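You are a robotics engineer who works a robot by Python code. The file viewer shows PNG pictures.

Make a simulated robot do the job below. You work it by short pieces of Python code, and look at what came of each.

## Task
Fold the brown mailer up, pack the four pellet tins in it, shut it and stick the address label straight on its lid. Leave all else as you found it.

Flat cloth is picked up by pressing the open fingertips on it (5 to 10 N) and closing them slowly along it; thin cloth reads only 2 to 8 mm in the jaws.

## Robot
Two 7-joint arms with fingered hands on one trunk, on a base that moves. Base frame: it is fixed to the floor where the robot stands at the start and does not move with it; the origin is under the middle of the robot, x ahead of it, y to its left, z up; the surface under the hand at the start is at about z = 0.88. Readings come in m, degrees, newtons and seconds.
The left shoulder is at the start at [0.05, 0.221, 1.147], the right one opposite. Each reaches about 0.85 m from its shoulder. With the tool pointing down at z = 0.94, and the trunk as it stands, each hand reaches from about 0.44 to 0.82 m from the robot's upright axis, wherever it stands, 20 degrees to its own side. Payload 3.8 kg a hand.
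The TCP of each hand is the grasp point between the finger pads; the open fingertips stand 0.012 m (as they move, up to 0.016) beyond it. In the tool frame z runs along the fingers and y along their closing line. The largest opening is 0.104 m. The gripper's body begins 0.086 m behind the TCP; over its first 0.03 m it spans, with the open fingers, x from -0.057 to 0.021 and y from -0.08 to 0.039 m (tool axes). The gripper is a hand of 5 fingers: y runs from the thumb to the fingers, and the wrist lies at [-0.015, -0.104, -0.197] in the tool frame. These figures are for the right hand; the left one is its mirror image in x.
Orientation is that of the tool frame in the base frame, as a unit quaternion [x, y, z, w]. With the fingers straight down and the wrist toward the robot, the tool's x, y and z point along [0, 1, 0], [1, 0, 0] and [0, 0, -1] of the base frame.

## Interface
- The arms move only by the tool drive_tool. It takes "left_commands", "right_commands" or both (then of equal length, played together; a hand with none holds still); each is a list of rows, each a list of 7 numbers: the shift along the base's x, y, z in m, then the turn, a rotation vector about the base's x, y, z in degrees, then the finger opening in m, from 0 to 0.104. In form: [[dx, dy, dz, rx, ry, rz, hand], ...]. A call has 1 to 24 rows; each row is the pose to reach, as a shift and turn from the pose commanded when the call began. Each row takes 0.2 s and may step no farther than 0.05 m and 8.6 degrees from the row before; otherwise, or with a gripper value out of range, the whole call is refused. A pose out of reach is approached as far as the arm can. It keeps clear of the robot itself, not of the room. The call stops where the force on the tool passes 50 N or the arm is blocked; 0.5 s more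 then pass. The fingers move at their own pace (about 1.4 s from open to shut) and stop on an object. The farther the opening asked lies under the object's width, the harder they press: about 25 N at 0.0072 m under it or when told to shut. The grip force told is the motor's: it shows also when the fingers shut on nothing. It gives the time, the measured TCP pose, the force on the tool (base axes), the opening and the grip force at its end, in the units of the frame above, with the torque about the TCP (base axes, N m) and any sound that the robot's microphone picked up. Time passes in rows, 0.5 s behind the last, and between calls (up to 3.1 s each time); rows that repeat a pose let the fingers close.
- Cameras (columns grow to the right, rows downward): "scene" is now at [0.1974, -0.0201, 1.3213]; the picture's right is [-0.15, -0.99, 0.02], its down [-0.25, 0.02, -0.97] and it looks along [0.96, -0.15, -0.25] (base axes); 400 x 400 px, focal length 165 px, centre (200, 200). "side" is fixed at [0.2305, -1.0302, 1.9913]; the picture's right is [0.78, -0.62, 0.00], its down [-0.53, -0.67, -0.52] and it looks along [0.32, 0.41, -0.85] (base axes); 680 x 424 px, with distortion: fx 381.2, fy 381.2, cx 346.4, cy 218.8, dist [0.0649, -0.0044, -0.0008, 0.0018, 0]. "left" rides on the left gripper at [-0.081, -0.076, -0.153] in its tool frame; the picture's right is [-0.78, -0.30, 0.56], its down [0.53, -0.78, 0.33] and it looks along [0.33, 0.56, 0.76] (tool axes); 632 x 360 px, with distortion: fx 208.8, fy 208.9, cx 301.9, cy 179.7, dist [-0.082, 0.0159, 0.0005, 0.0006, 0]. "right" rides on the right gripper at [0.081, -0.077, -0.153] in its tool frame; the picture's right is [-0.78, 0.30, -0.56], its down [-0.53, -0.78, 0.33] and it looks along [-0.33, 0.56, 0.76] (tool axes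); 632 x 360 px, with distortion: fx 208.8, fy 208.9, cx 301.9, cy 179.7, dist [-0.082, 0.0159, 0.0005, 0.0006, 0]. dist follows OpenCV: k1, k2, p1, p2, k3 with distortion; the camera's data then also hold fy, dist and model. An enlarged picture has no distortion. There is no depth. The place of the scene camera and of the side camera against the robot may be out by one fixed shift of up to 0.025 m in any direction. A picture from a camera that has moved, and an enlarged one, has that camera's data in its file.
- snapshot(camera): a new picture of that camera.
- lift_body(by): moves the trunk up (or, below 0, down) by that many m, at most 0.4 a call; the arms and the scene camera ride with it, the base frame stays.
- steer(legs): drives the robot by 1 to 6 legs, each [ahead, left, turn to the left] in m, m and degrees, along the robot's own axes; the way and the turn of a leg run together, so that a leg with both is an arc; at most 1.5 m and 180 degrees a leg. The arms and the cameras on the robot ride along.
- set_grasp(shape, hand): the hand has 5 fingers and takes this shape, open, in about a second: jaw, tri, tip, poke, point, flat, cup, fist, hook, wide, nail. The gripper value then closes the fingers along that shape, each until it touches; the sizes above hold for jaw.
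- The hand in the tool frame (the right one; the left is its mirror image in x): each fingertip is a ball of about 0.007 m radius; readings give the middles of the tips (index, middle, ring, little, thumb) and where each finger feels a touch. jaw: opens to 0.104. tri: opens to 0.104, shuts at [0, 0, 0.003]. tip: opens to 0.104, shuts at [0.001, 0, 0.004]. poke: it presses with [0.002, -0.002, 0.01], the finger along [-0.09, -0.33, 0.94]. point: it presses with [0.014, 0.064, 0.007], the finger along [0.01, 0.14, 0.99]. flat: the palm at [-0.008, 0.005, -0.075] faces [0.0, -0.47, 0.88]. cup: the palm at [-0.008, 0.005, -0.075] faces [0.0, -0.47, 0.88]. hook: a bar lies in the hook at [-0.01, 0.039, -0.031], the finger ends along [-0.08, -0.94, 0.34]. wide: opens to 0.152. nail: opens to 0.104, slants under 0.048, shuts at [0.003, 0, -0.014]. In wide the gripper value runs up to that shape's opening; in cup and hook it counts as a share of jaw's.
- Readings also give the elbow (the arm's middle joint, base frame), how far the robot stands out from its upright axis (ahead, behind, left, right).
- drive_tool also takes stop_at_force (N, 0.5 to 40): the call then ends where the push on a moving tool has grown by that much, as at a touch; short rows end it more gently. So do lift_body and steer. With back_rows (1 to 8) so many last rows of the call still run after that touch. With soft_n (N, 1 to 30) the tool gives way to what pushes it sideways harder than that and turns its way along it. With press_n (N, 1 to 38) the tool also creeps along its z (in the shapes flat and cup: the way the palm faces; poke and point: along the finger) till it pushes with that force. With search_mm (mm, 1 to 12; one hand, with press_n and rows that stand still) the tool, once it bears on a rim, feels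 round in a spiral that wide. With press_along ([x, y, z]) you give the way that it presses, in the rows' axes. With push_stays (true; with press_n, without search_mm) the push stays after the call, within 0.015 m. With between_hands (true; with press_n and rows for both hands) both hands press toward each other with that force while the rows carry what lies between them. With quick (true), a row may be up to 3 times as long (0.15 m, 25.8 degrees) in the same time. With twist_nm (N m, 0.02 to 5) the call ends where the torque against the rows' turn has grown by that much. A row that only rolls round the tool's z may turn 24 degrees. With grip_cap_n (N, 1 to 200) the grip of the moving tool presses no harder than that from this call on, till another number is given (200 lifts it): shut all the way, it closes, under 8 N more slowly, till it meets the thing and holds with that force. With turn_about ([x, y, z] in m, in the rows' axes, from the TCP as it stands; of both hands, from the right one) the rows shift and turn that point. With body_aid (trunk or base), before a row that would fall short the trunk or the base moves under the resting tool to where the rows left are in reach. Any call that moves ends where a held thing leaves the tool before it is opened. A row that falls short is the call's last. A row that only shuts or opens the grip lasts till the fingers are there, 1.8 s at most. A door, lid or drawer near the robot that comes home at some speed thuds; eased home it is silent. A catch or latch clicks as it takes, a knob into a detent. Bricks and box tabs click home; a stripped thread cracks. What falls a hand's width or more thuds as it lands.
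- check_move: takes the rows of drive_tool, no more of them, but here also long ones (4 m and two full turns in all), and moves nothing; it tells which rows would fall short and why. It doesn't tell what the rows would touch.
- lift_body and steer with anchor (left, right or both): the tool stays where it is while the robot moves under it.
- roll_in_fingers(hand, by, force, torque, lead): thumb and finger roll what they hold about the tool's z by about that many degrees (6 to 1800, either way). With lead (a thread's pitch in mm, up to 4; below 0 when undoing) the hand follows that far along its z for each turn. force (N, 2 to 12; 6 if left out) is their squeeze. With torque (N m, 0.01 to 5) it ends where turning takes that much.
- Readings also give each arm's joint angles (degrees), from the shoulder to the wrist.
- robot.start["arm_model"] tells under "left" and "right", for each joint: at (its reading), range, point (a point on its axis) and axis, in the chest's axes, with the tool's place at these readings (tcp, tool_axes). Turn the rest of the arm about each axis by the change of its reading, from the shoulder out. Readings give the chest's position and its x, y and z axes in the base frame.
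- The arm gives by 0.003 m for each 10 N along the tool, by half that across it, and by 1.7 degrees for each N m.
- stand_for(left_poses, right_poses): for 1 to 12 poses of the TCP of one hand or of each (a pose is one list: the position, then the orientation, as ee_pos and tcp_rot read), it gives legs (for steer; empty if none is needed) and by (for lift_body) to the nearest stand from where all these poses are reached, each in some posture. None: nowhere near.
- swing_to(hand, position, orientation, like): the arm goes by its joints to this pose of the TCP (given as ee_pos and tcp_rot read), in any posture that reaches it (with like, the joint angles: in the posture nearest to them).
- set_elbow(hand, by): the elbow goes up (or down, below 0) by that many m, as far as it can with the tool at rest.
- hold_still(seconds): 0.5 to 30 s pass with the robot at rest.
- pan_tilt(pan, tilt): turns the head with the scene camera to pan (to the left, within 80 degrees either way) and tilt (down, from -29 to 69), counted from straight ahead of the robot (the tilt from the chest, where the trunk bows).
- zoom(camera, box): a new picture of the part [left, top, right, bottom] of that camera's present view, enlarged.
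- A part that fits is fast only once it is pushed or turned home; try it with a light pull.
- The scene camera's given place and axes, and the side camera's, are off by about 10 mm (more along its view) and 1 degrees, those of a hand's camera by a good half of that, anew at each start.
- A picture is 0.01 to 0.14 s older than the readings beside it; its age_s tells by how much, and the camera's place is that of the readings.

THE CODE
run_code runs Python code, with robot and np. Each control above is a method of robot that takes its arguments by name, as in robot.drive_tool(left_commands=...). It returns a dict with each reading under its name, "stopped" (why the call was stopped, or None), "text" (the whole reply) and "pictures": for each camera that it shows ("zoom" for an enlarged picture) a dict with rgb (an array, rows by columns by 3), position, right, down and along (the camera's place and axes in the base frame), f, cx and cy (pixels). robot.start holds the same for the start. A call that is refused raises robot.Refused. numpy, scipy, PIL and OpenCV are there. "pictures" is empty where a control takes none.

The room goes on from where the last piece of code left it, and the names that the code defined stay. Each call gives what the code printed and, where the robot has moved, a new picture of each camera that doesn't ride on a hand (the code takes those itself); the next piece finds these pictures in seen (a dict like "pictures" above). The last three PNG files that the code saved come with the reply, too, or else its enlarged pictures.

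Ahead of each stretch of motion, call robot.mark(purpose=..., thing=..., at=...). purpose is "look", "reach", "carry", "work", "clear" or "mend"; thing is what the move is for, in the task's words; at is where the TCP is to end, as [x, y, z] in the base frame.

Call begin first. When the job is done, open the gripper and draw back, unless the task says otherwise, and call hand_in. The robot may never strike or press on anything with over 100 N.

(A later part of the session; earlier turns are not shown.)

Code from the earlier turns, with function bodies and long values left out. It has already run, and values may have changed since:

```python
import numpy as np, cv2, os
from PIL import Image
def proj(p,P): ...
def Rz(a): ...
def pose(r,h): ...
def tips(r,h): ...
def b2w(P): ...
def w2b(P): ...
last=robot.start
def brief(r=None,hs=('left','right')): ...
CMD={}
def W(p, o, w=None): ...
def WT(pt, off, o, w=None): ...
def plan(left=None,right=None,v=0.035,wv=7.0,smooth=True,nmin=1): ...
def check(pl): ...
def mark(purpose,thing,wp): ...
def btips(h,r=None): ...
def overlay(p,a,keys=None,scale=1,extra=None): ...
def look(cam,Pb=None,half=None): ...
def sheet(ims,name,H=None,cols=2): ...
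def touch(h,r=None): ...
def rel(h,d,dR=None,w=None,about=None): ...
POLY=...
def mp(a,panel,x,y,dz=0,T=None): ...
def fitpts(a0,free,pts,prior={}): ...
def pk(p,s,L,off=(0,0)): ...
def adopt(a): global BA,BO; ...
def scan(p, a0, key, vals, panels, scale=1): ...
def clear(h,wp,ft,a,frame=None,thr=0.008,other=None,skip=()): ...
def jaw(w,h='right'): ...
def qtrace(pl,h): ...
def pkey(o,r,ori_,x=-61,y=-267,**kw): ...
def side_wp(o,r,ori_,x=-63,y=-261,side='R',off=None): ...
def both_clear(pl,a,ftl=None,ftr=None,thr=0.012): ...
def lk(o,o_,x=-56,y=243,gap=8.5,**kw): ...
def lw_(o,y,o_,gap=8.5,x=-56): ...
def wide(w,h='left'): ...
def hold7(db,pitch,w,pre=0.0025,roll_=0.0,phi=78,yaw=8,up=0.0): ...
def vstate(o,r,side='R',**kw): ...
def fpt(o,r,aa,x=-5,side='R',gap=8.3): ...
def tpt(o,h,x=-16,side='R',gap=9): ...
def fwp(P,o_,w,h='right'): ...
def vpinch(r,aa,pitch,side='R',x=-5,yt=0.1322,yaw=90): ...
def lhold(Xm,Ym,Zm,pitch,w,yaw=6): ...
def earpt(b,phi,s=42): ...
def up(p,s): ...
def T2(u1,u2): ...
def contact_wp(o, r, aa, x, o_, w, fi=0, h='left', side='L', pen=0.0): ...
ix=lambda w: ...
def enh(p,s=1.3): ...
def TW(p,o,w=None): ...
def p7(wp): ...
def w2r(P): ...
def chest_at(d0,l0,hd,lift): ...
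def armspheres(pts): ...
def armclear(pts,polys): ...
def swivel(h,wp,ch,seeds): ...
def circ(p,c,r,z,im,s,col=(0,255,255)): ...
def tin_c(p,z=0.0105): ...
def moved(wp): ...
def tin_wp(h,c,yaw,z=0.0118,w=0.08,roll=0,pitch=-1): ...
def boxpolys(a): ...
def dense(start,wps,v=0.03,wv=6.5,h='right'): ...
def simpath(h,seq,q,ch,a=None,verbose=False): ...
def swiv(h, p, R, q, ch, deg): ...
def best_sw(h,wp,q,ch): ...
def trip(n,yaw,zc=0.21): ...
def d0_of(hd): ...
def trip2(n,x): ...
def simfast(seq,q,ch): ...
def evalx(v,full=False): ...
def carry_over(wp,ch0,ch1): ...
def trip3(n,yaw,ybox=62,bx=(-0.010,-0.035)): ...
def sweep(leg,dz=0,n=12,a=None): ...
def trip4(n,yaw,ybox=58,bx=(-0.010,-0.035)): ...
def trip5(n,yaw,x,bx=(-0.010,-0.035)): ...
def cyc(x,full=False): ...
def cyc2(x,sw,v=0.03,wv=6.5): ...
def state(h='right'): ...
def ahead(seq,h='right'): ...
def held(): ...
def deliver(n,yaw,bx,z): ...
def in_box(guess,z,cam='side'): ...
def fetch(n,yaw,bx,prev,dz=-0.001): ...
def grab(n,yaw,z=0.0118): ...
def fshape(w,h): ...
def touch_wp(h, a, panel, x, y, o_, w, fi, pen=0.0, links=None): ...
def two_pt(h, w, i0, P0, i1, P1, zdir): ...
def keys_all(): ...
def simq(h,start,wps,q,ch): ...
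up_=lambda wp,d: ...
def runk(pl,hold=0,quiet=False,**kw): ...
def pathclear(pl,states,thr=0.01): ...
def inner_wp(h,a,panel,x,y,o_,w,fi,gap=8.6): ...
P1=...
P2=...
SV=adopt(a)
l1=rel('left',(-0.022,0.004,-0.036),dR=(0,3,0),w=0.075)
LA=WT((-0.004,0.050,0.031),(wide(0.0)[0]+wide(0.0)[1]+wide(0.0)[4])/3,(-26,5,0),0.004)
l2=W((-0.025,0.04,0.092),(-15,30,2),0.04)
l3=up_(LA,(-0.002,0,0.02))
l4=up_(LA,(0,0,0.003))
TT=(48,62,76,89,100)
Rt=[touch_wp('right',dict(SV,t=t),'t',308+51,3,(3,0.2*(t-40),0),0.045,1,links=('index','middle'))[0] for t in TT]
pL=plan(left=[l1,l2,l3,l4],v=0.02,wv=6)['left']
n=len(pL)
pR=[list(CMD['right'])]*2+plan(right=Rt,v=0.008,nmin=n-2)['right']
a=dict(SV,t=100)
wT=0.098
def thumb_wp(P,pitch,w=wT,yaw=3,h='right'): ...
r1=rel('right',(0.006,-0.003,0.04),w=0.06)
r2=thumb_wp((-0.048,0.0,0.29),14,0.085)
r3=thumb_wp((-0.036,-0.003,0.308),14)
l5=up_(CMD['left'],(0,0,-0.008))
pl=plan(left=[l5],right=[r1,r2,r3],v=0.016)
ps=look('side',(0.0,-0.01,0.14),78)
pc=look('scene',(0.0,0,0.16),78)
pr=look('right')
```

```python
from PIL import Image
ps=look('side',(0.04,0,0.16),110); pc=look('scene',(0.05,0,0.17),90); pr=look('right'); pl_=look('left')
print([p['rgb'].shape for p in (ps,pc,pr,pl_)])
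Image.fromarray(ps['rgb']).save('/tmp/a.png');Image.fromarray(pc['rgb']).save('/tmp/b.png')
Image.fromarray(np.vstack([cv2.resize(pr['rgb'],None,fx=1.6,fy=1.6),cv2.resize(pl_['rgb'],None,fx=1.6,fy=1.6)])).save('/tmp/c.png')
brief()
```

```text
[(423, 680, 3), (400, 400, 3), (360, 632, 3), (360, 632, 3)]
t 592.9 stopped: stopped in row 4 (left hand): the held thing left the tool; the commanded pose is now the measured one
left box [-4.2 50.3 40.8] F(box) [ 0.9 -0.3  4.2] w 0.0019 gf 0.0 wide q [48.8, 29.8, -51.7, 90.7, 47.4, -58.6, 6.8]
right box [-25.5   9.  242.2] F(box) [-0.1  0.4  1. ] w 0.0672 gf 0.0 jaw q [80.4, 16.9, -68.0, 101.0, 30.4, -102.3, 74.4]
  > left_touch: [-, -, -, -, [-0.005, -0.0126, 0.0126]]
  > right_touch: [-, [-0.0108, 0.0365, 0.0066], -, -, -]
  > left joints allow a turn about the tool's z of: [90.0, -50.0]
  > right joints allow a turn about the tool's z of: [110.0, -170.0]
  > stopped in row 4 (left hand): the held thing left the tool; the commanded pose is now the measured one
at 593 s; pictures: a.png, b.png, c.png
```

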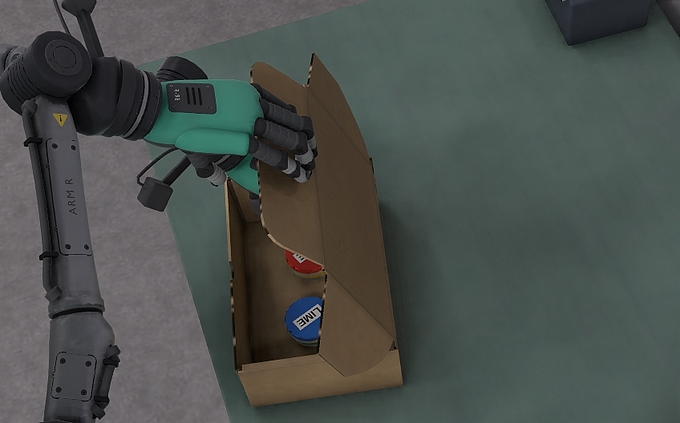

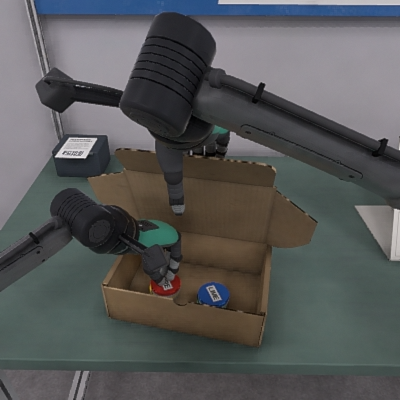

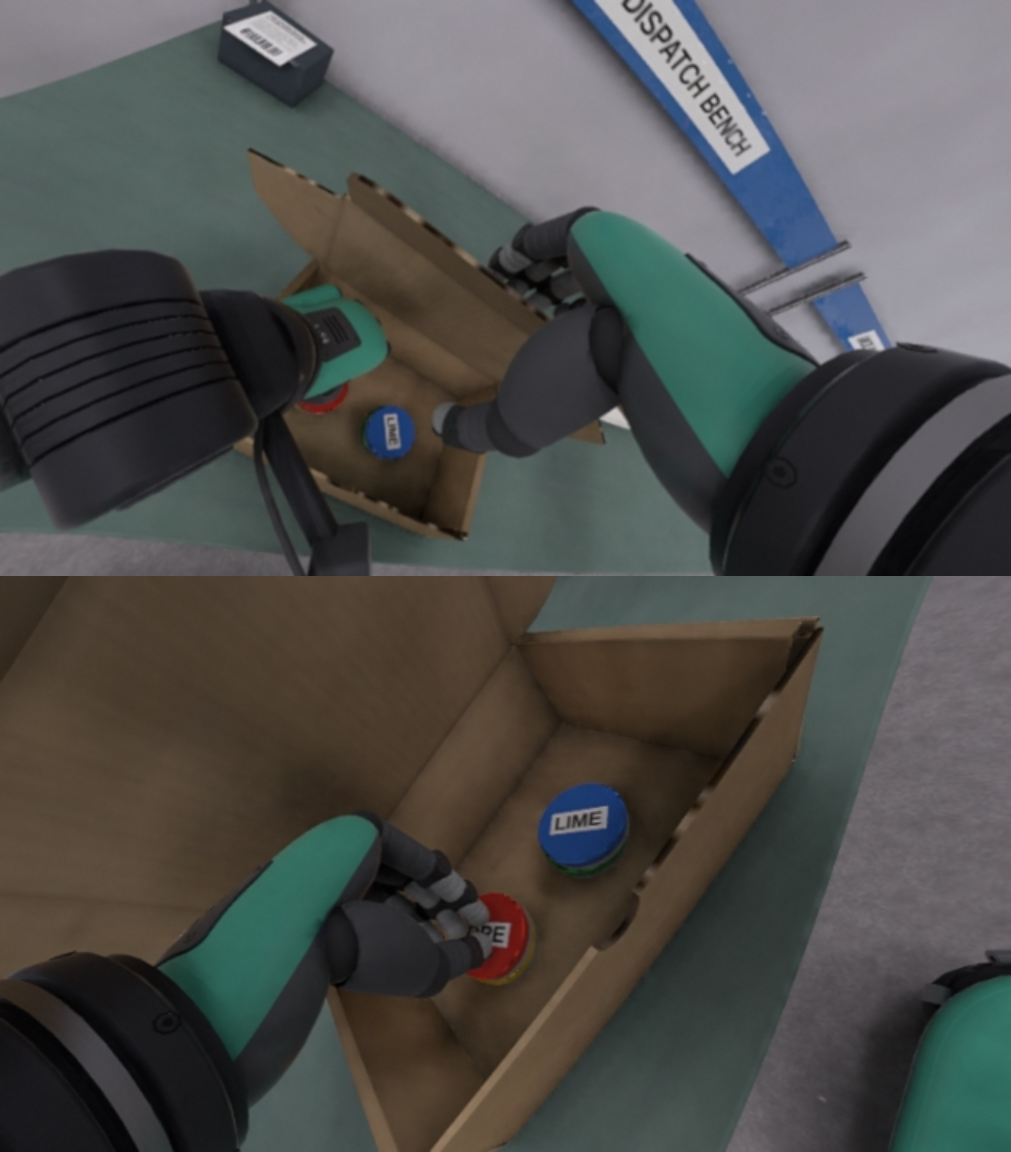

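```python
print(POLY['t'],POLY['l'],POLY['dR'],POLY['f'])
a=dict(SV,l=24,t=30)
for nm,p in (('s',ps),('c',pc),('r',pr)):
    print(nm,'l',scan(p,a,'l',np.arange(5,40,1.0),['l','dR','dL']))
for nm,p in (('s',ps),('c',pc),('r',pr)):
    print(nm,'t',scan(p,a,'t',np.arange(10,60,1.0),['t']))
Image.fromarray(overlay(ps,a,None,2)).save('/tmp/a.png');Image.fromarray(overlay(pc,a,None,2.5)).save('/tmp/b.png');Image.fromarray(overlay(pr,a,None,2)).save('/tmp/c.png')
```

```text
[(308, -106), (362, -106), (375, -99), (380, -86), (380, 86), (375, 99), (362, 106), (308, 106)] [(155, -111), (308, -111), (308, 111), (155, 111)] [(158, -111), (160, -122), (166, -134), (176, -146), (197, -163), (222, -178), (278, -178), (302, -111)] [(-78, -118.5), (-154.5, -118.5), (-154.5, 118.5), (-78, 118.5)]
s l [(23.0, 2.25), (24.0, 2.16), (22.0, 1.82)]
c l [(24.0, 2.07), (23.0, 1.97), (25.0, 1.72)]
r l [(15.0, 1.57), (17.0, 1.51), (24.0, 1.45)]
s t [(15.0, 2.13), (13.0, 2.09), (12.0, 2.04)]
c t [(13.0, 2.99), (14.0, 2.95), (12.0, 2.86)]
r t [(13.0, 2.02), (12.0, 1.95), (15.0, 1.79)]
at 593 s; pictures: a.png, b.png, c.png
```

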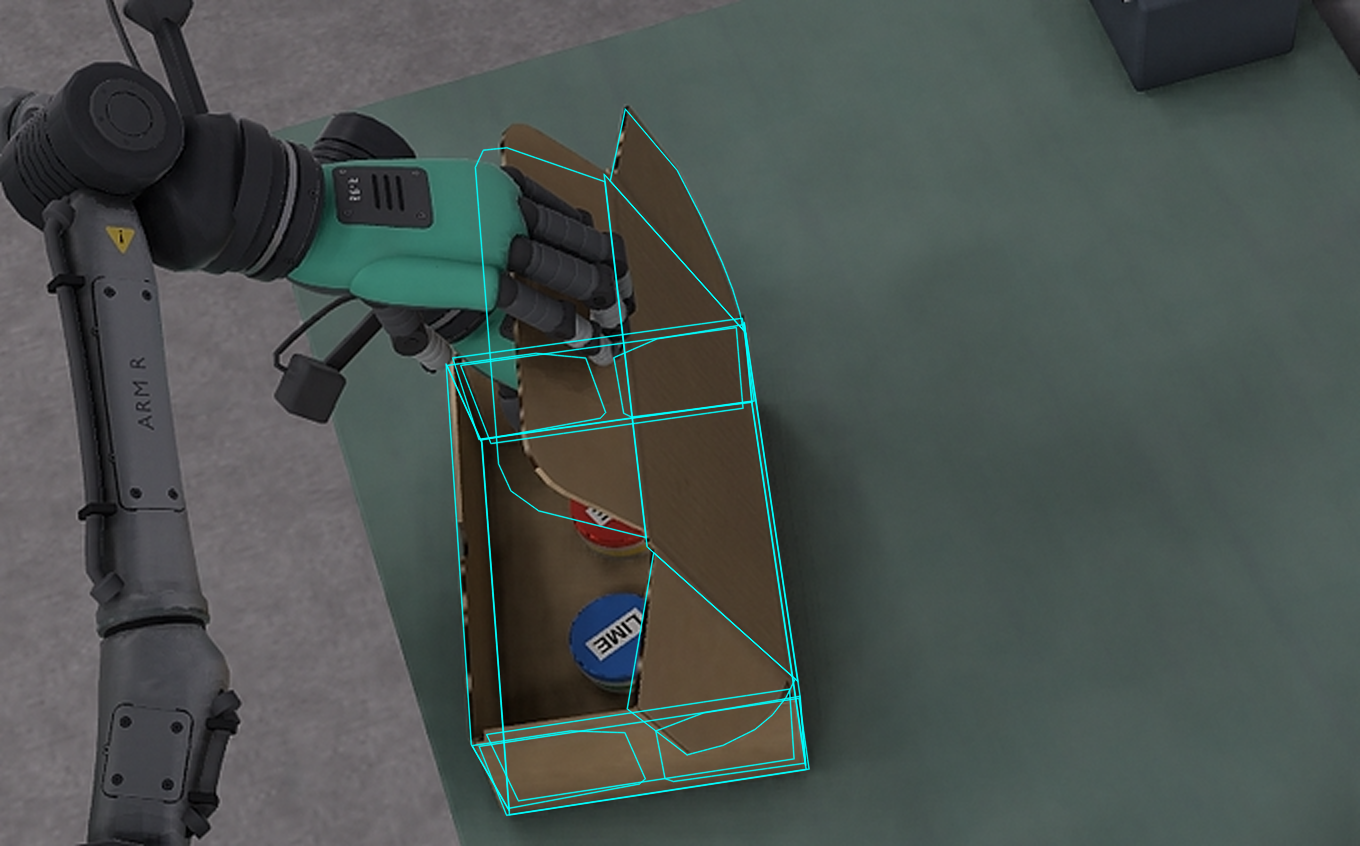

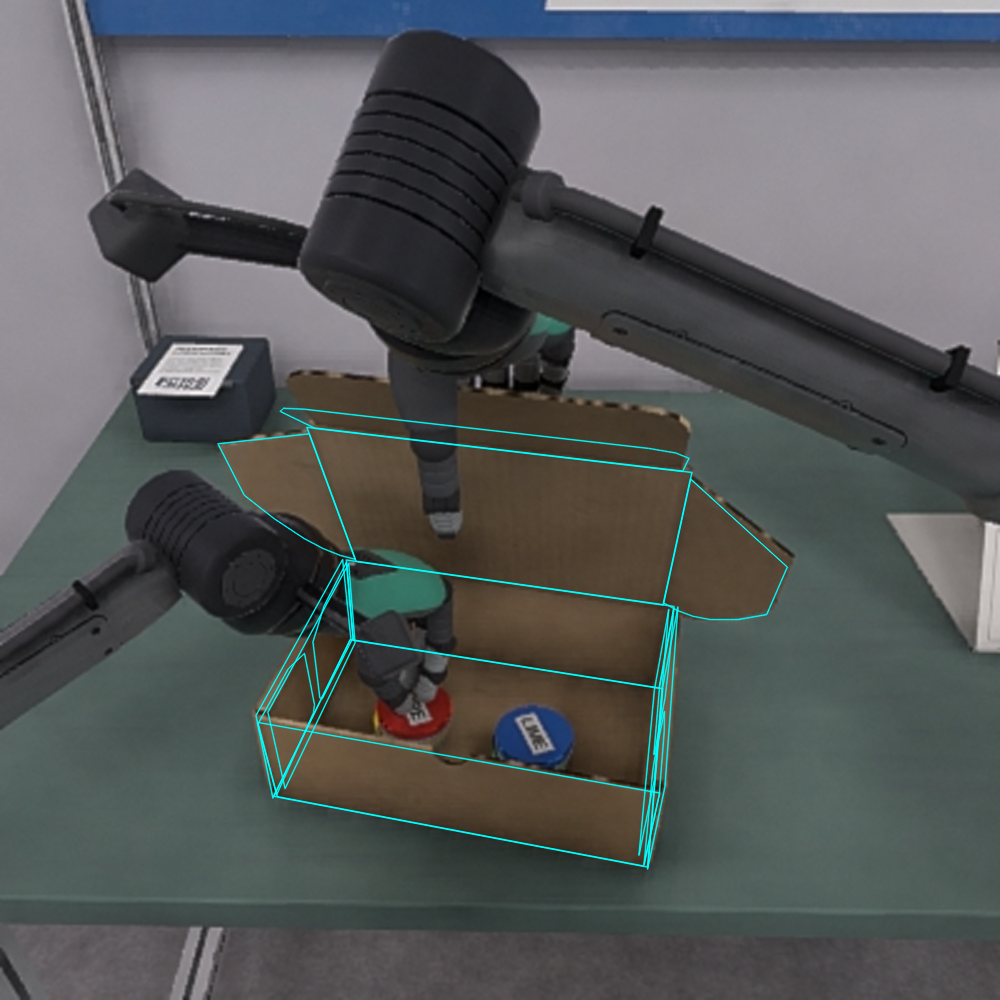

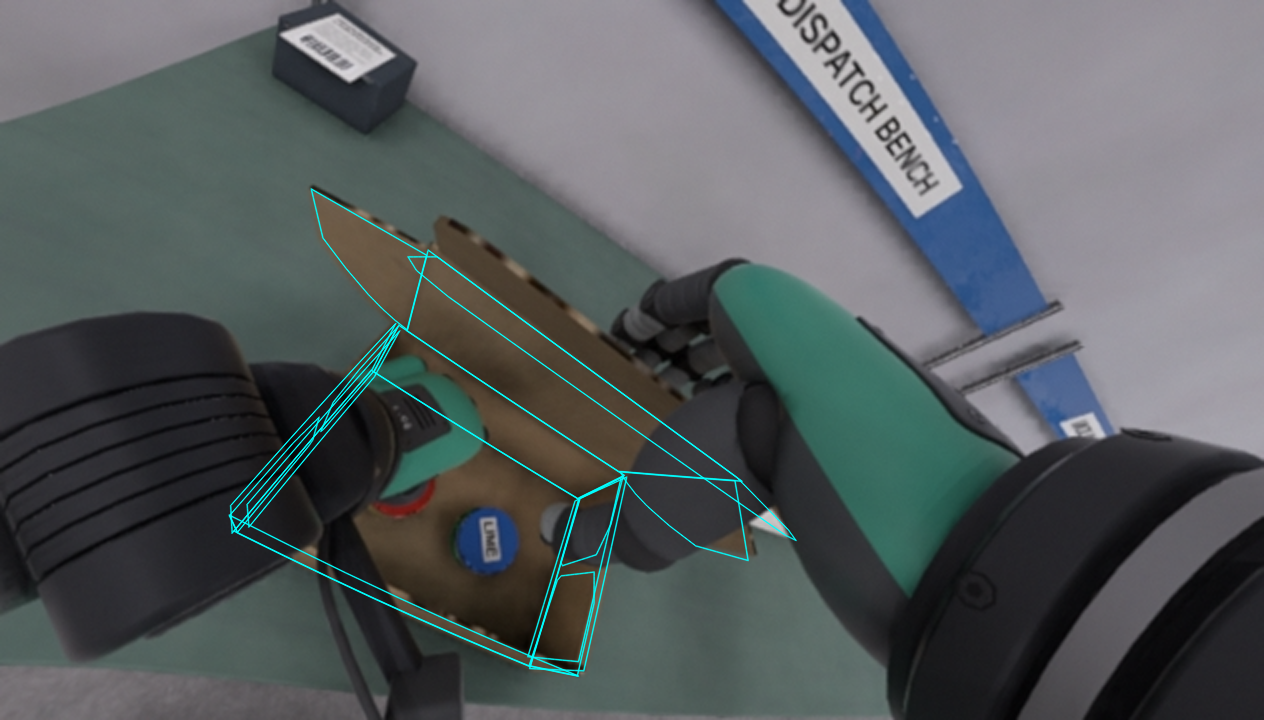

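```python
SV.update(l=23.5,t=14)
print(np.round(btips('left')*1000 if np.abs(btips('left')).max()<1 else btips('left'),1)); print(np.round(btips('right')*1000 if np.abs(btips('right')).max()<1 else btips('right'),1))
for l,t in((23.5,14),(20,13),(17,13)):
    a=dict(SV,l=l,t=t);print(l,t,np.round(mp(a,'b',155,0)*1000),np.round(mp(a,'l',308,0)*1000),np.round(mp(a,'t',380,0)*1000))
r2=thumb_wp((-0.048,0.002,0.288),14,0.092);r3=thumb_wp((-0.019,-0.002,0.312),14,0.1)
lw=rel('left',(0.0,0,-0.007),None,CMD['left'][2])
print(CMD['left'][2],CMD['right'][2])
CMD['right'][2]=0.068
pl=plan(left=[lw],right=[r2,r3],v=0.025,nmin=5)
pathclear(pl,lambda s:dict(SV,l=23.5-4*min(1,3*s),t=13.5),0.008)
qtrace(pl,'right');check(pl)
```

```text
[[  1.5  41.7  37.9]
 [  8.9  56.1  38.4]
 [ 16.6  70.2  41.3]
 [ 23.5  85.   54.1]
 [-12.1  54.4  37.6]]
[[ 16.4  17.3 246.5]
 [ 17.    0.9 247.3]
 [ 16.8 -15.3 250.8]
 [ 15.3 -31.3 263.6]
 [-64.7   6.4 230.5]]
23.5 14 [81.  0. 79.] [ 24.   0. 223.] [-19.   0. 282.]
20 13 [81.  0. 79.] [ 32.   0. 226.] [ -6.   0. 289.]
17 13 [81.  0. 79.] [ 40.   0. 229.] [  6.   0. 293.]
0.004 0.098
right 5 rows worst 0.0 qmin [  82   14  -67   87   31 -103   64] qmax [ 90  17 -63 100  34 -98  73] end [ 90  14 -63  87  34 -98  64] maxstep 5.0
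every row is in reach
left fingertips at the last pose, as now bent (base frame): [[0.518, -0.329, 0.908], [0.531, -0.319, 0.908], [0.545, -0.311, 0.912], [0.558, -0.301, 0.924], [0.512, -0.311, 0.907]]
right fingertips at the last pose, as now bent (base frame): [[0.57, -0.395, 1.214], [0.562, -0.41, 1.214], [0.554, -0.423, 1.218], [0.544, -0.436, 1.231], [0.494, -0.365, 1.195]]
at 593 s; pictures: scene, side
```

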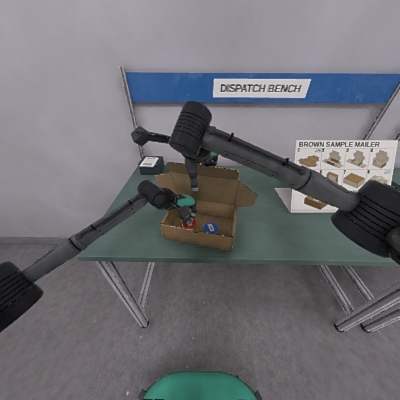

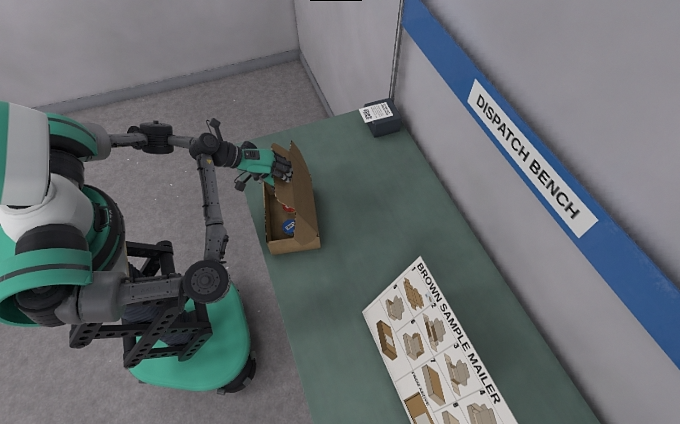

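```python
mark('reach','mailer lid tuck flap',r3)
r=runk(pl)
print(np.round(btips('right')*1000,1))
ps=look('side');pc=look('scene');pr=look('right')
a=dict(SV,l=20,t=13)
for nm,p in (('s',ps),('c',pc),('r',pr)):
    print(nm,'l',scan(p,a,'l',np.arange(5,40,1.0),['l','dL']))
```

```text
t 595.2 stopped: None
left box [-5.2 49.8 41. ] F(box) [-1.1  0.3 14.9] w 0.0012 gf 0.0 wide q [48.8, 29.7, -51.7, 90.5, 47.3, -58.5, 6.8]
right box [ 35.7  -0.3 329.4] F(box) [-0.6 -0.5  0.2] w 0.0957 gf 0.1 jaw q [89.5, 14.7, -63.1, 86.8, 34.3, -98.1, 63.6]
  > left_touch: [-, -, -, -, [-0.0038, -0.0147, 0.0134]]
  > left joints allow a turn about the tool's z of: [90.0, -150.0]
  > right joints allow a turn about the tool's z of: [80.0, -120.0]
[[ 88.    8.8 336.8]
 [ 92.4  -9.4 339. ]
 [ 94.3 -25.7 343.6]
 [ 88.4 -40.1 359.6]
 [-20.5  -3.1 313.7]]
s l [(5.0, 1.36), (34.0, 1.28), (35.0, 1.27)]
c l [(17.0, 1.86), (16.0, 1.84), (18.0, 1.84)]
r l [(15.0, 1.6), (17.0, 1.57), (30.0, 1.56)]
at 595 s; pictures: scene, side
```

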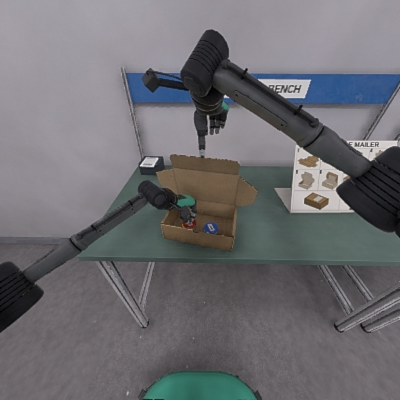

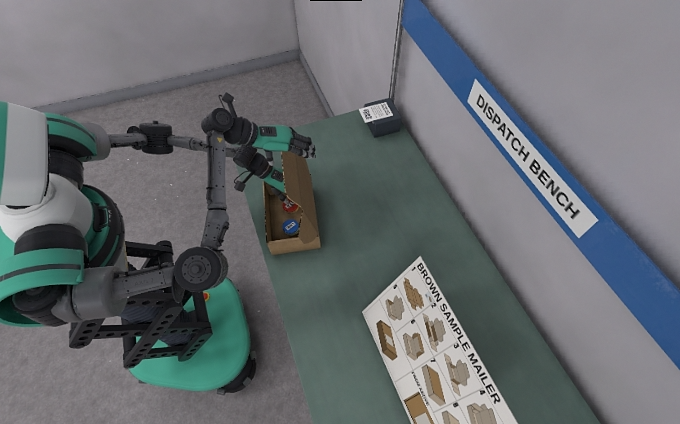

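```python
ps=look('side',(0.04,0,0.2),70); pc=look('scene',(0.03,0,0.21),65); pr=look('right')
a=dict(SV,l=17,t=13)
for nm,p in (('s',ps),('c',pc),('r',pr)):
    print(nm,'l',scan(p,a,'l',np.arange(5,40,0.5),['l','dL']),'t',scan(p,a,'t',np.arange(0,40,0.5),['t']))
def ov2(p,a,s,pts):
    im=overlay(p,a,['l','t','dL','dR'],s)
    for P in pts:
        uv=proj(p,b2w(np.array([P])))[0]*s-0.5; d=(b2w(P)-p['position'])@p['along']
        cv2.circle(im,(int(round(uv[0])),int(round(uv[1]))),int(round(0.007/d*p['f']*s)),(255,255,0),1,cv2.LINE_AA)
    return im
th=btips('right')[4]
Image.fromarray(ov2(ps,a,2,[th])).save('/tmp/a.png');Image.fromarray(ov2(pc,a,2.5,[th])).save('/tmp/b.png');Image.fromarray(ov2(pr,a,2.4,[th])).save('/tmp/c.png')
```

```text
s l [(33.5, 1.58), (34.0, 1.5), (33.0, 1.46)] t [(12.0, 2.5), (12.5, 2.45), (11.0, 2.38)]
c l [(16.5, 2.55), (16.0, 2.54), (17.0, 2.4)] t [(12.5, 3.19), (11.0, 3.18), (12.0, 3.18)]
r l [(16.5, 1.59), (15.0, 1.57), (17.5, 1.56)] t [(10.0, 2.0), (9.5, 1.99), (10.5, 1.98)]
at 595 s; pictures: a.png, b.png, c.png
```

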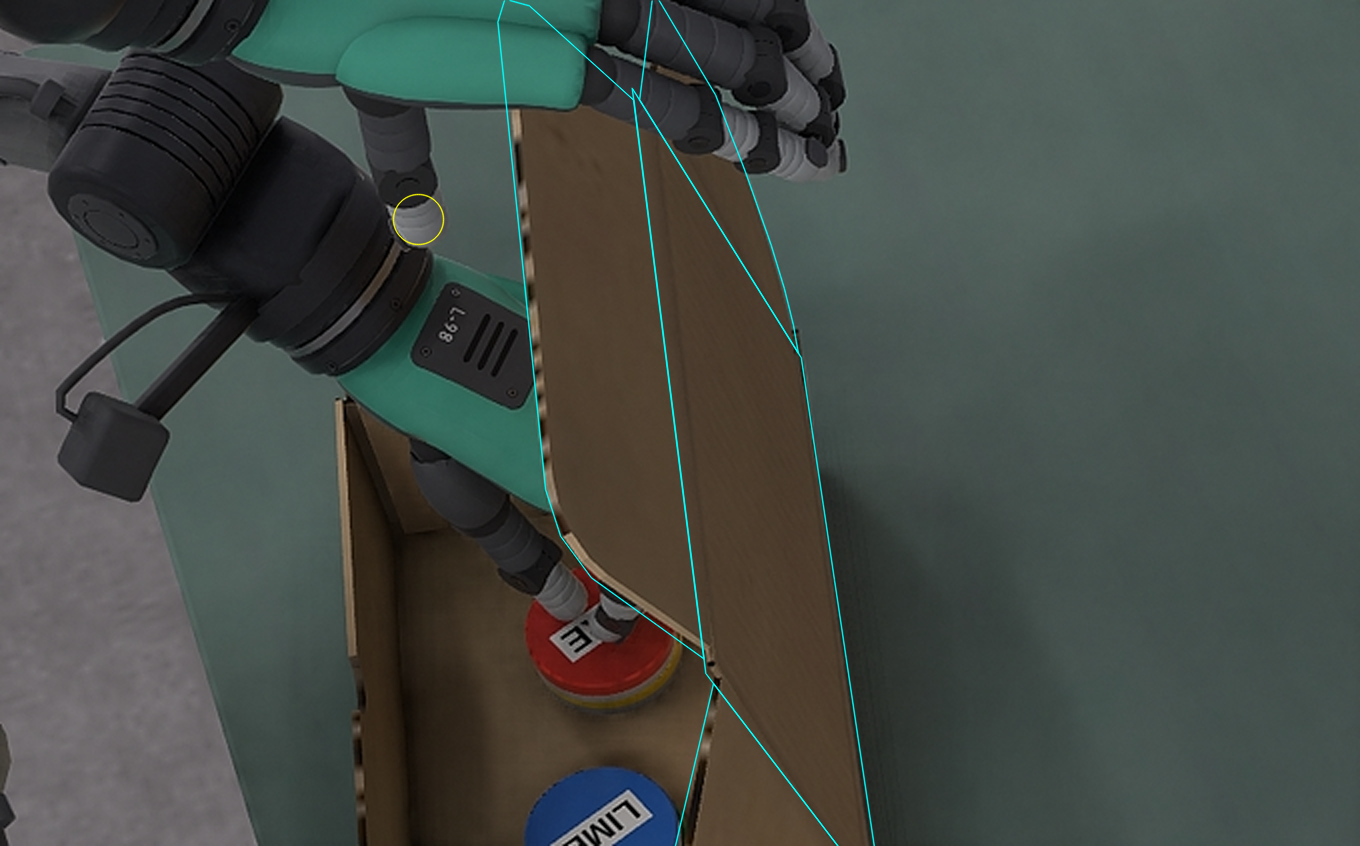

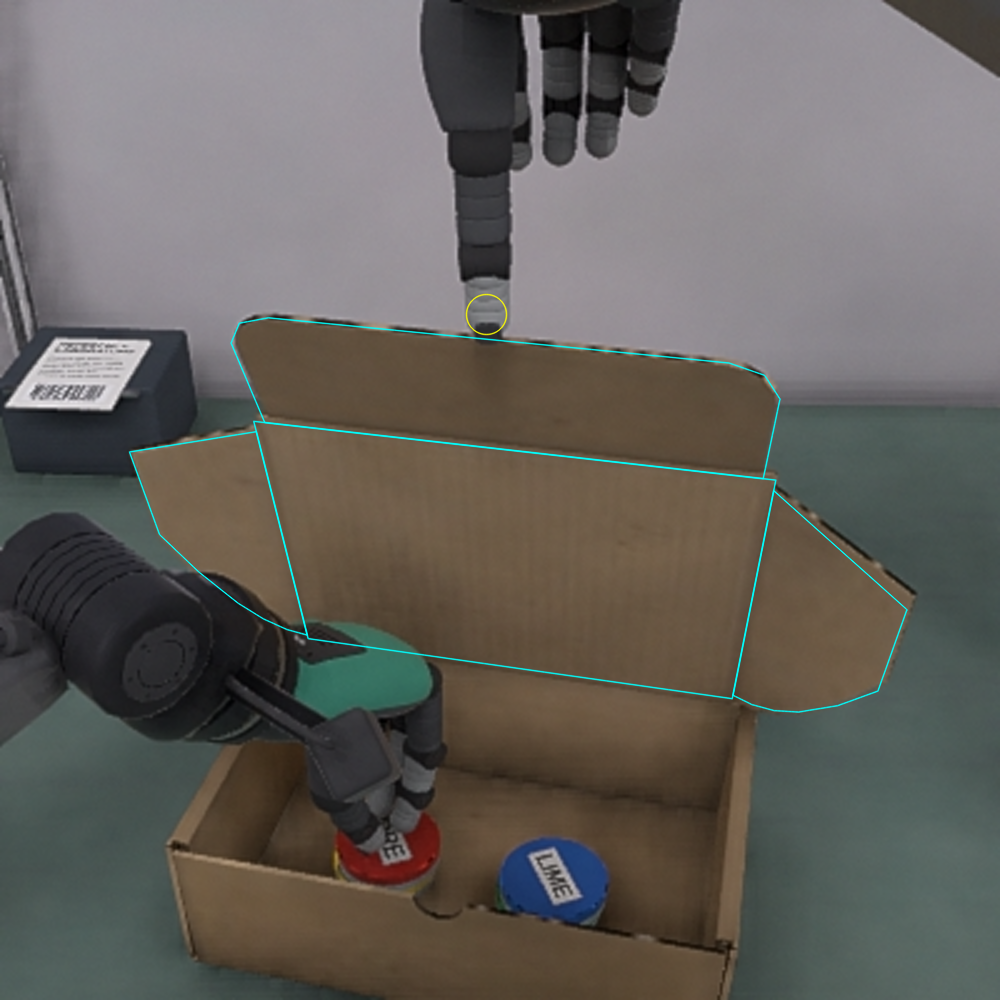

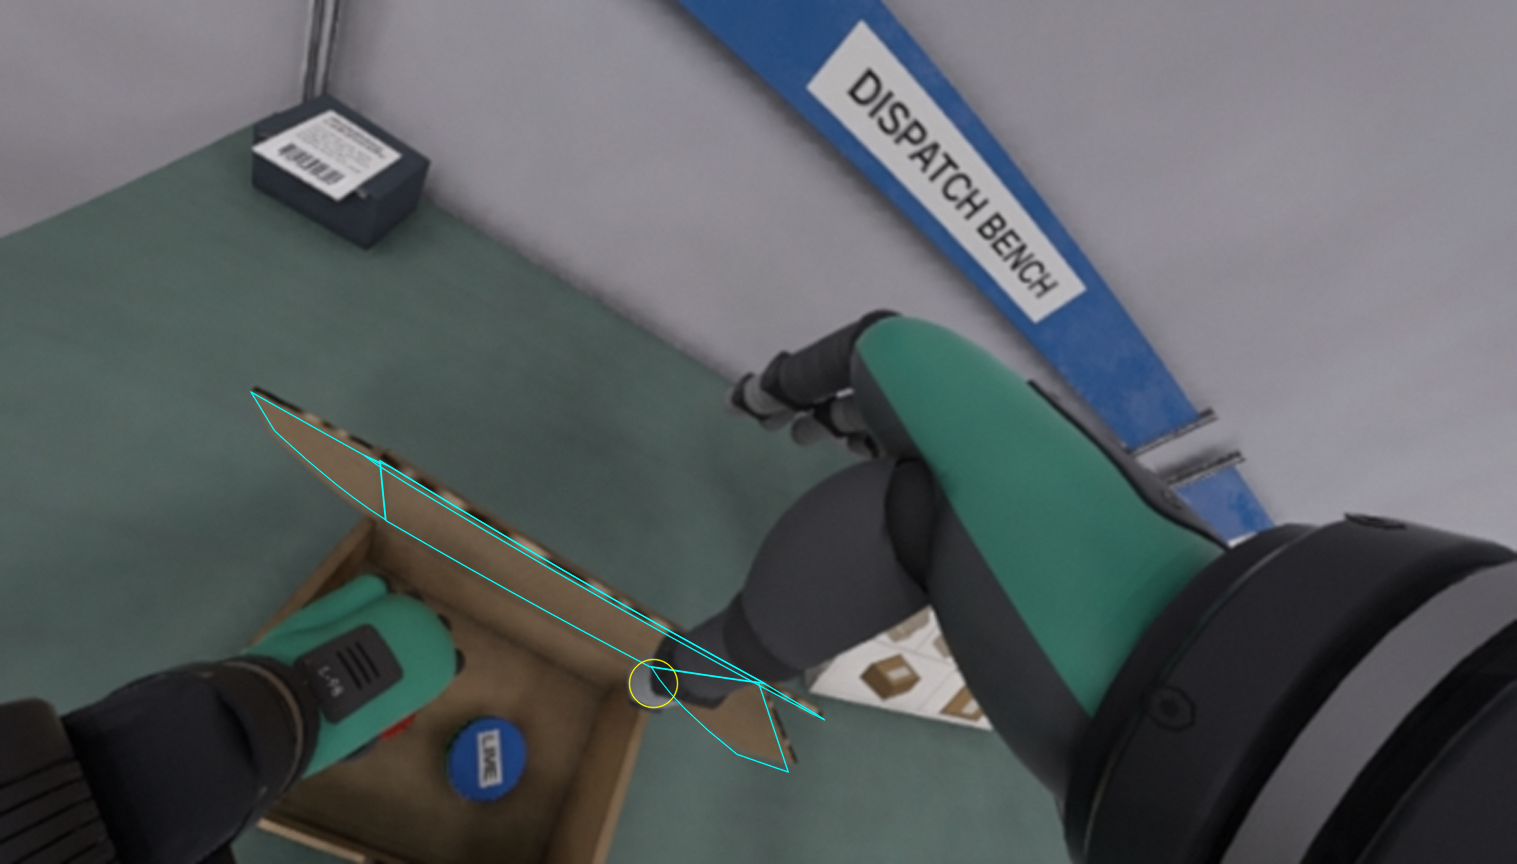

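```python
SV.update(l=16.5,t=12)
nE=np.array([-np.sin(np.radians(29)),0,np.cos(np.radians(29))])
off0=np.array([0.0012,0,0.0005])
def ball(l,t,out=0.0075): return mp(dict(SV,l=l,t=t),'t',380,-3)+off0+nE*out
thoff=(tips(last,'right')[4]-pose(last,'right')[0])@pose(last,'right')[1];print(np.round(thoff*1000,1),np.round(jaw(0.1)[4]*1000,1))
def TH(P,pitch=14): return WT(P,thoff,(3,pitch,0),0.1)
print([np.round(ball(l,t)*1000) for l,t in((16.5,12),(17,30),(16,50),(13,70),(10,90),(7,112))])
A=[TH(ball(16.5,12,0.02)),TH(ball(16.5,12,0.009)),TH(ball(16.5,12,0.002))]
d=(mp(SV,'b',155,-3)-ball(16.5,12));d/=np.linalg.norm(d)
B=[TH(ball(17,34)+d*0.003),TH(ball(16,55)+d*0.002)]
pl=plan(right=A+B,v=0.009)
print(len(pl['right']),[tuple(np.round((w2b(s[0]+s[1]@thoff))[[0,2]]*1000).astype(int)) for s in pl['right']])
C=[TH(ball(13,72)),TH(ball(10,92)),TH(ball(7,112))]
full=dense(pl['right'][-1],C,v=0.015)
ahead(pl['right']+full)
for wp,(l,t) in zip(B+C,((17,34),(16,55),(13,72),(10,92),(7,112))):
    print(clear('right',wp,jaw(0.1),dict(SV,l=l,t=t),thr=0.012,other=('left',CMD['left'],wide(0.002))),clear('left',CMD['left'],wide(0.002),dict(SV,l=l,t=t),thr=0.025))
mark('work','mailer lid tuck flap',C[-1])
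r=runk(pl)
ps=look('side',(0.04,0,0.2),70); pc=look('scene',(0.03,0,0.21),65)
a=dict(SV,l=16,t=55);th=btips('right')[4];print(np.round(th*1000,1))
Image.fromarray(ov2(ps,a,1.6,[th])).save('/tmp/a.png');Image.fromarray(ov2(pc,a,2,[th])).save('/tmp/b.png')
```

```text
[  0.1 -58.4   1.8] [  0. -58.   2.]
[array([  6.,  -3., 301.]), array([-14.,  -3., 287.]), array([-25.,  -3., 268.]), array([-24.,  -3., 249.]), array([-16.,  -3., 229.]), array([ -0.,  -3., 207.])]
11 [(np.int64(-10), np.int64(312)), (np.int64(-2), np.int64(312)), (np.int64(3), np.int64(309)), (np.int64(7), np.int64(300)), (np.int64(8), np.int64(294)), (np.int64(2), np.int64(290)), (np.int64(-7), np.int64(286)), (np.int64(-15), np.int64(282)), (np.int64(-20), np.int64(276)), (np.int64(-24), np.int64(268)), (np.int64(-27), np.int64(260))]
  ahead: err 0.0002 [402. 338.  -9. 103. 438.] [ 80.  17. -69.  88.  28. -89.  68.]
{'thumb3-t': -5} {'middle3-base': 21, 'thumb3-base': 20, 'index3-base': 21, 'little3-iL': 24, 'little2-iL': 23, 'little1-iL': 22, 'middle3-bench': 23, 'thumb3-bench': 22, 'index3-bench': 23}
{'thumb3-t': -4} {'middle3-base': 21, 'thumb3-base': 20, 'index3-base': 21, 'little3-iL': 24, 'little2-iL': 23, 'little1-iL': 22, 'middle3-bench': 23, 'thumb3-bench': 22, 'index3-bench': 23}
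{'thumb3-t': -2} {'middle3-base': 21, 'thumb3-base': 20, 'index3-base': 21, 'little3-iL': 24, 'little2-iL': 23, 'little1-iL': 22, 'middle3-bench': 23, 'thumb3-bench': 22, 'index3-bench': 23}
{'thumb3-t': -2} {'middle3-base': 21, 'thumb3-base': 20, 'index3-base': 21, 'little3-iL': 24, 'little2-iL': 23, 'little1-iL': 22, 'middle3-bench': 23, 'thumb3-bench': 22, 'index3-bench': 23}
{'thumb3-t': -2} {'middle3-base': 21, 'thumb3-base': 20, 'index3-base': 21, 'little3-iL': 24, 'little2-iL': 23, 'little1-iL': 22, 'middle3-bench': 23, 'thumb3-bench': 22, 'index3-bench': 23}
t 597.9 stopped: None
right box [ 26.9   2.4 280.2] F(box) [-3.9  0.9  6.6] w 0.1022 gf 0.2 jaw q [84.4, 16.6, -65.7, 91.2, 31.6, -96.5, 67.3]
  > left_touch: [-, -, -, -, [-0.0031, -0.0134, 0.0125]]
  > right_touch: [-, -, -, -, [-0.0038, -0.0669, 0.0059]]
  > right joints allow a turn about the tool's z of: [90.0, -130.0]
[-31.6  -0.6 264.8]
at 598 s; pictures: scene, side, a.png, b.png
```

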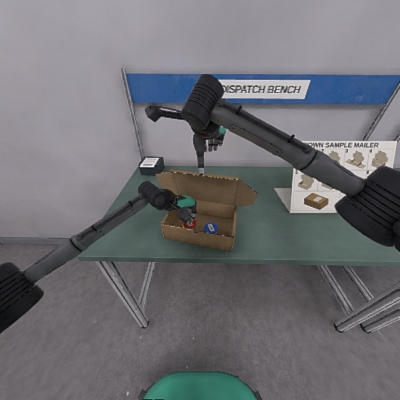

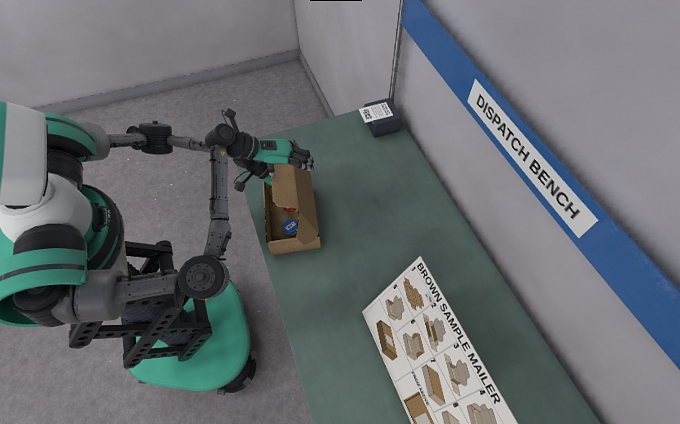

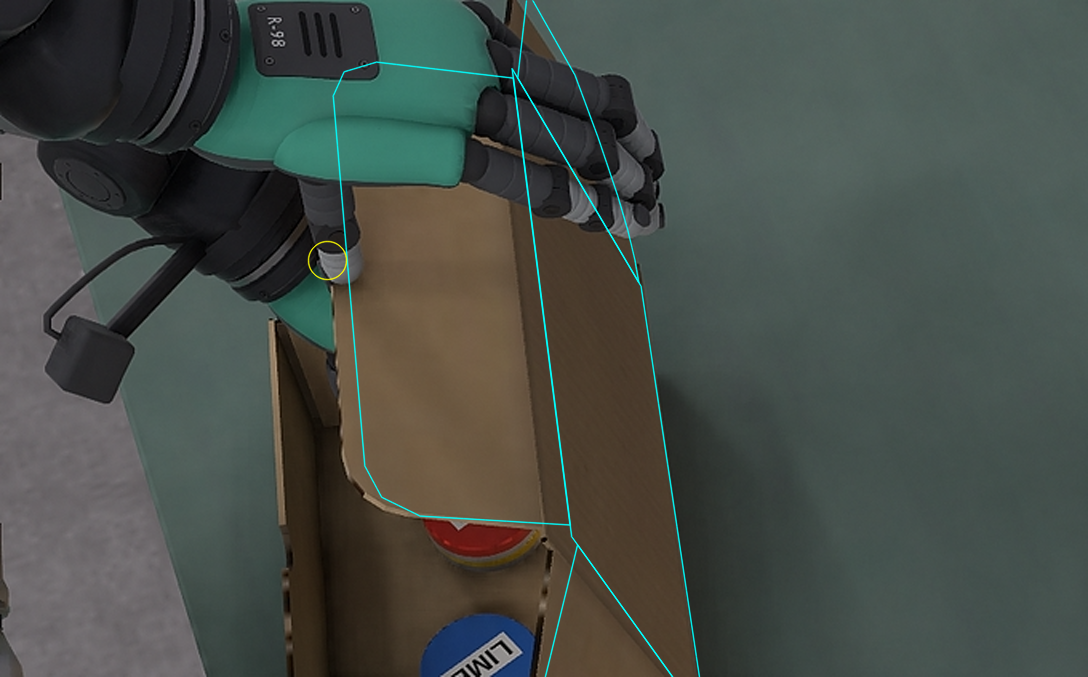

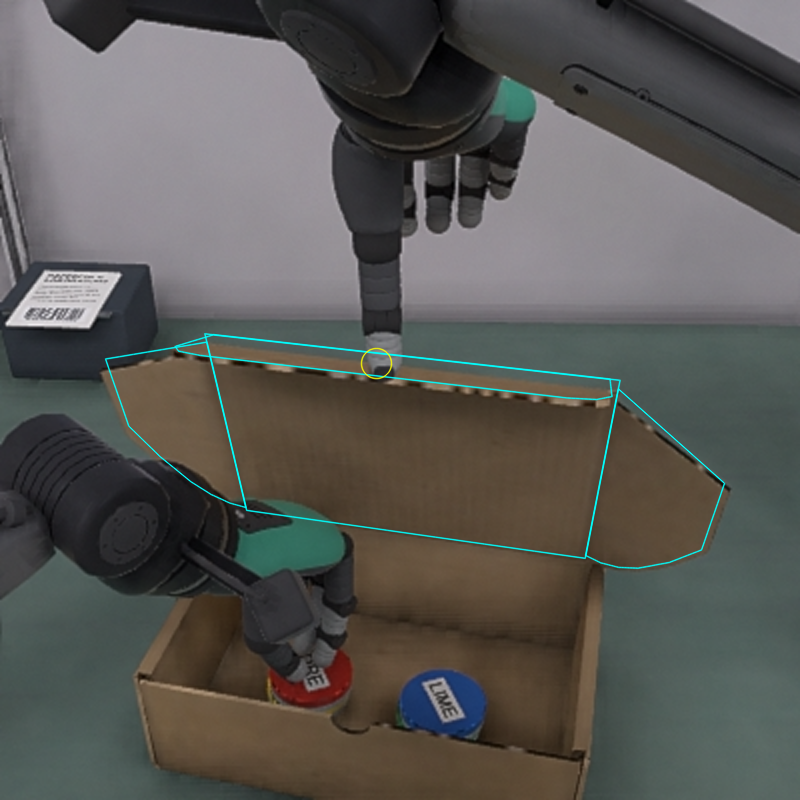

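```python
print(np.round((tips(last,'right')-pose(last,'right')[0])@pose(last,'right')[1]*1000,1)); print(last['text'])
z1=look('side',th,28); pr=look('right'); z2=look('scene',th,25)
a=dict(SV,l=20,t=47)
for nm,p in (('s',ps),('c',pc)):
    print(nm,'l',scan(p,a,'l',np.arange(5,30,0.5),['l','dL']),'t',scan(p,a,'t',np.arange(30,70,0.5),['t']))
Image.fromarray(enh(z1,1.6) if isinstance(enh(z1,1.6),np.ndarray) else z1['rgb']).save('/tmp/a.png');Image.fromarray(ov2(pr,a,2.4,[th])).save('/tmp/b.png');Image.fromarray(ov2(z2,a,2,[th])).save('/tmp/c.png')
```

```text
[[  6.4  52.9   5.5]
 [-12.   56.8   4.2]
 [-28.4  58.9  -0.1]
 [-42.4  56.3 -17.3]
 [  0.2 -60.6   1.1]]
t: 597.9
left_ee_pos: [0.5151, -0.318, 0.9198]
left_tcp_rot: [0.953, 0.299, 0.014, 0.042]
left_wrist_force: [0.8, 0.6, 12.4]
left_torque: [0.13, 0.06, -0.01]
left_gripper_width: 0.0043
left_gripper_force: 0.1
left_shape: wide
left_fingertips: [[-0.0052, 0.0086, 0.0037], [0.011, 0.009, 0.0033], [0.027, 0.01, 0.0005], [0.0434, 0.0108, -0.0123], [0.0, -0.009, 0.0034]]
left_touch: [-, -, -, -, [-0.0031, -0.0134, 0.0125]]
left_joint angles: [48.6, 29.6, -51.7, 90.3, 47.2, -58.2, 6.7]
left_elbow: [0.2822, 0.0618, 1.0678]
right_ee_pos: [0.5216, -0.3761, 1.1595]
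right_tcp_rot: [0.842, 0.526, 0.064, 0.101]
right_wrist_force: [-3.0, 2.7, 6.6]
right_torque: [0.19, 0.45, -0.03]
right_gripper_width: 0.1022
right_gripper_force: 0.2
right_shape: jaw
right_fingertips: [[0.0064, 0.0529, 0.0055], [-0.012, 0.0568, 0.0042], [-0.0284, 0.0589, -0.0001], [-0.0424, 0.0563, -0.0173], [0.0002, -0.0606, 0.0011]]
right_touch: [-, -, -, -, [-0.0038, -0.0669, 0.0059]]
right_joint angles: [84.4, 16.6, -65.7, 91.2, 31.6, -96.5, 67.3]
right_elbow: [0.1808, -0.5569, 1.2104]
right joints allow a turn about the tool's z of: [90.0, -130.0]
trunk travel left (down, up): [-0.313, 0.143]
robot x, y, heading: [-0.0351, -0.2054, -16.8]
stands out: [0.652, 0.337, 0.425, 0.364]
chest position: [-0.0523, -0.1955, 1.2415]
chest axes: [[0.9556, -0.2899, -0.0528], [0.2903, 0.9569, -0.0003], [0.0506, -0.015, 0.9986]]
head pan, tilt: [-0.1, 35.9]
s l [(19.5, 2.13), (19.0, 2.12), (20.0, 1.51)] t [(44.5, 2.1), (44.0, 2.09), (43.0, 2.07)]
c l [(19.5, 2.15), (19.0, 2.13), (22.0, 2.01)] t [(41.0, 2.67), (40.5, 2.65), (47.0, 2.61)]
at 598 s; pictures: a.png, b.png, c.png
```

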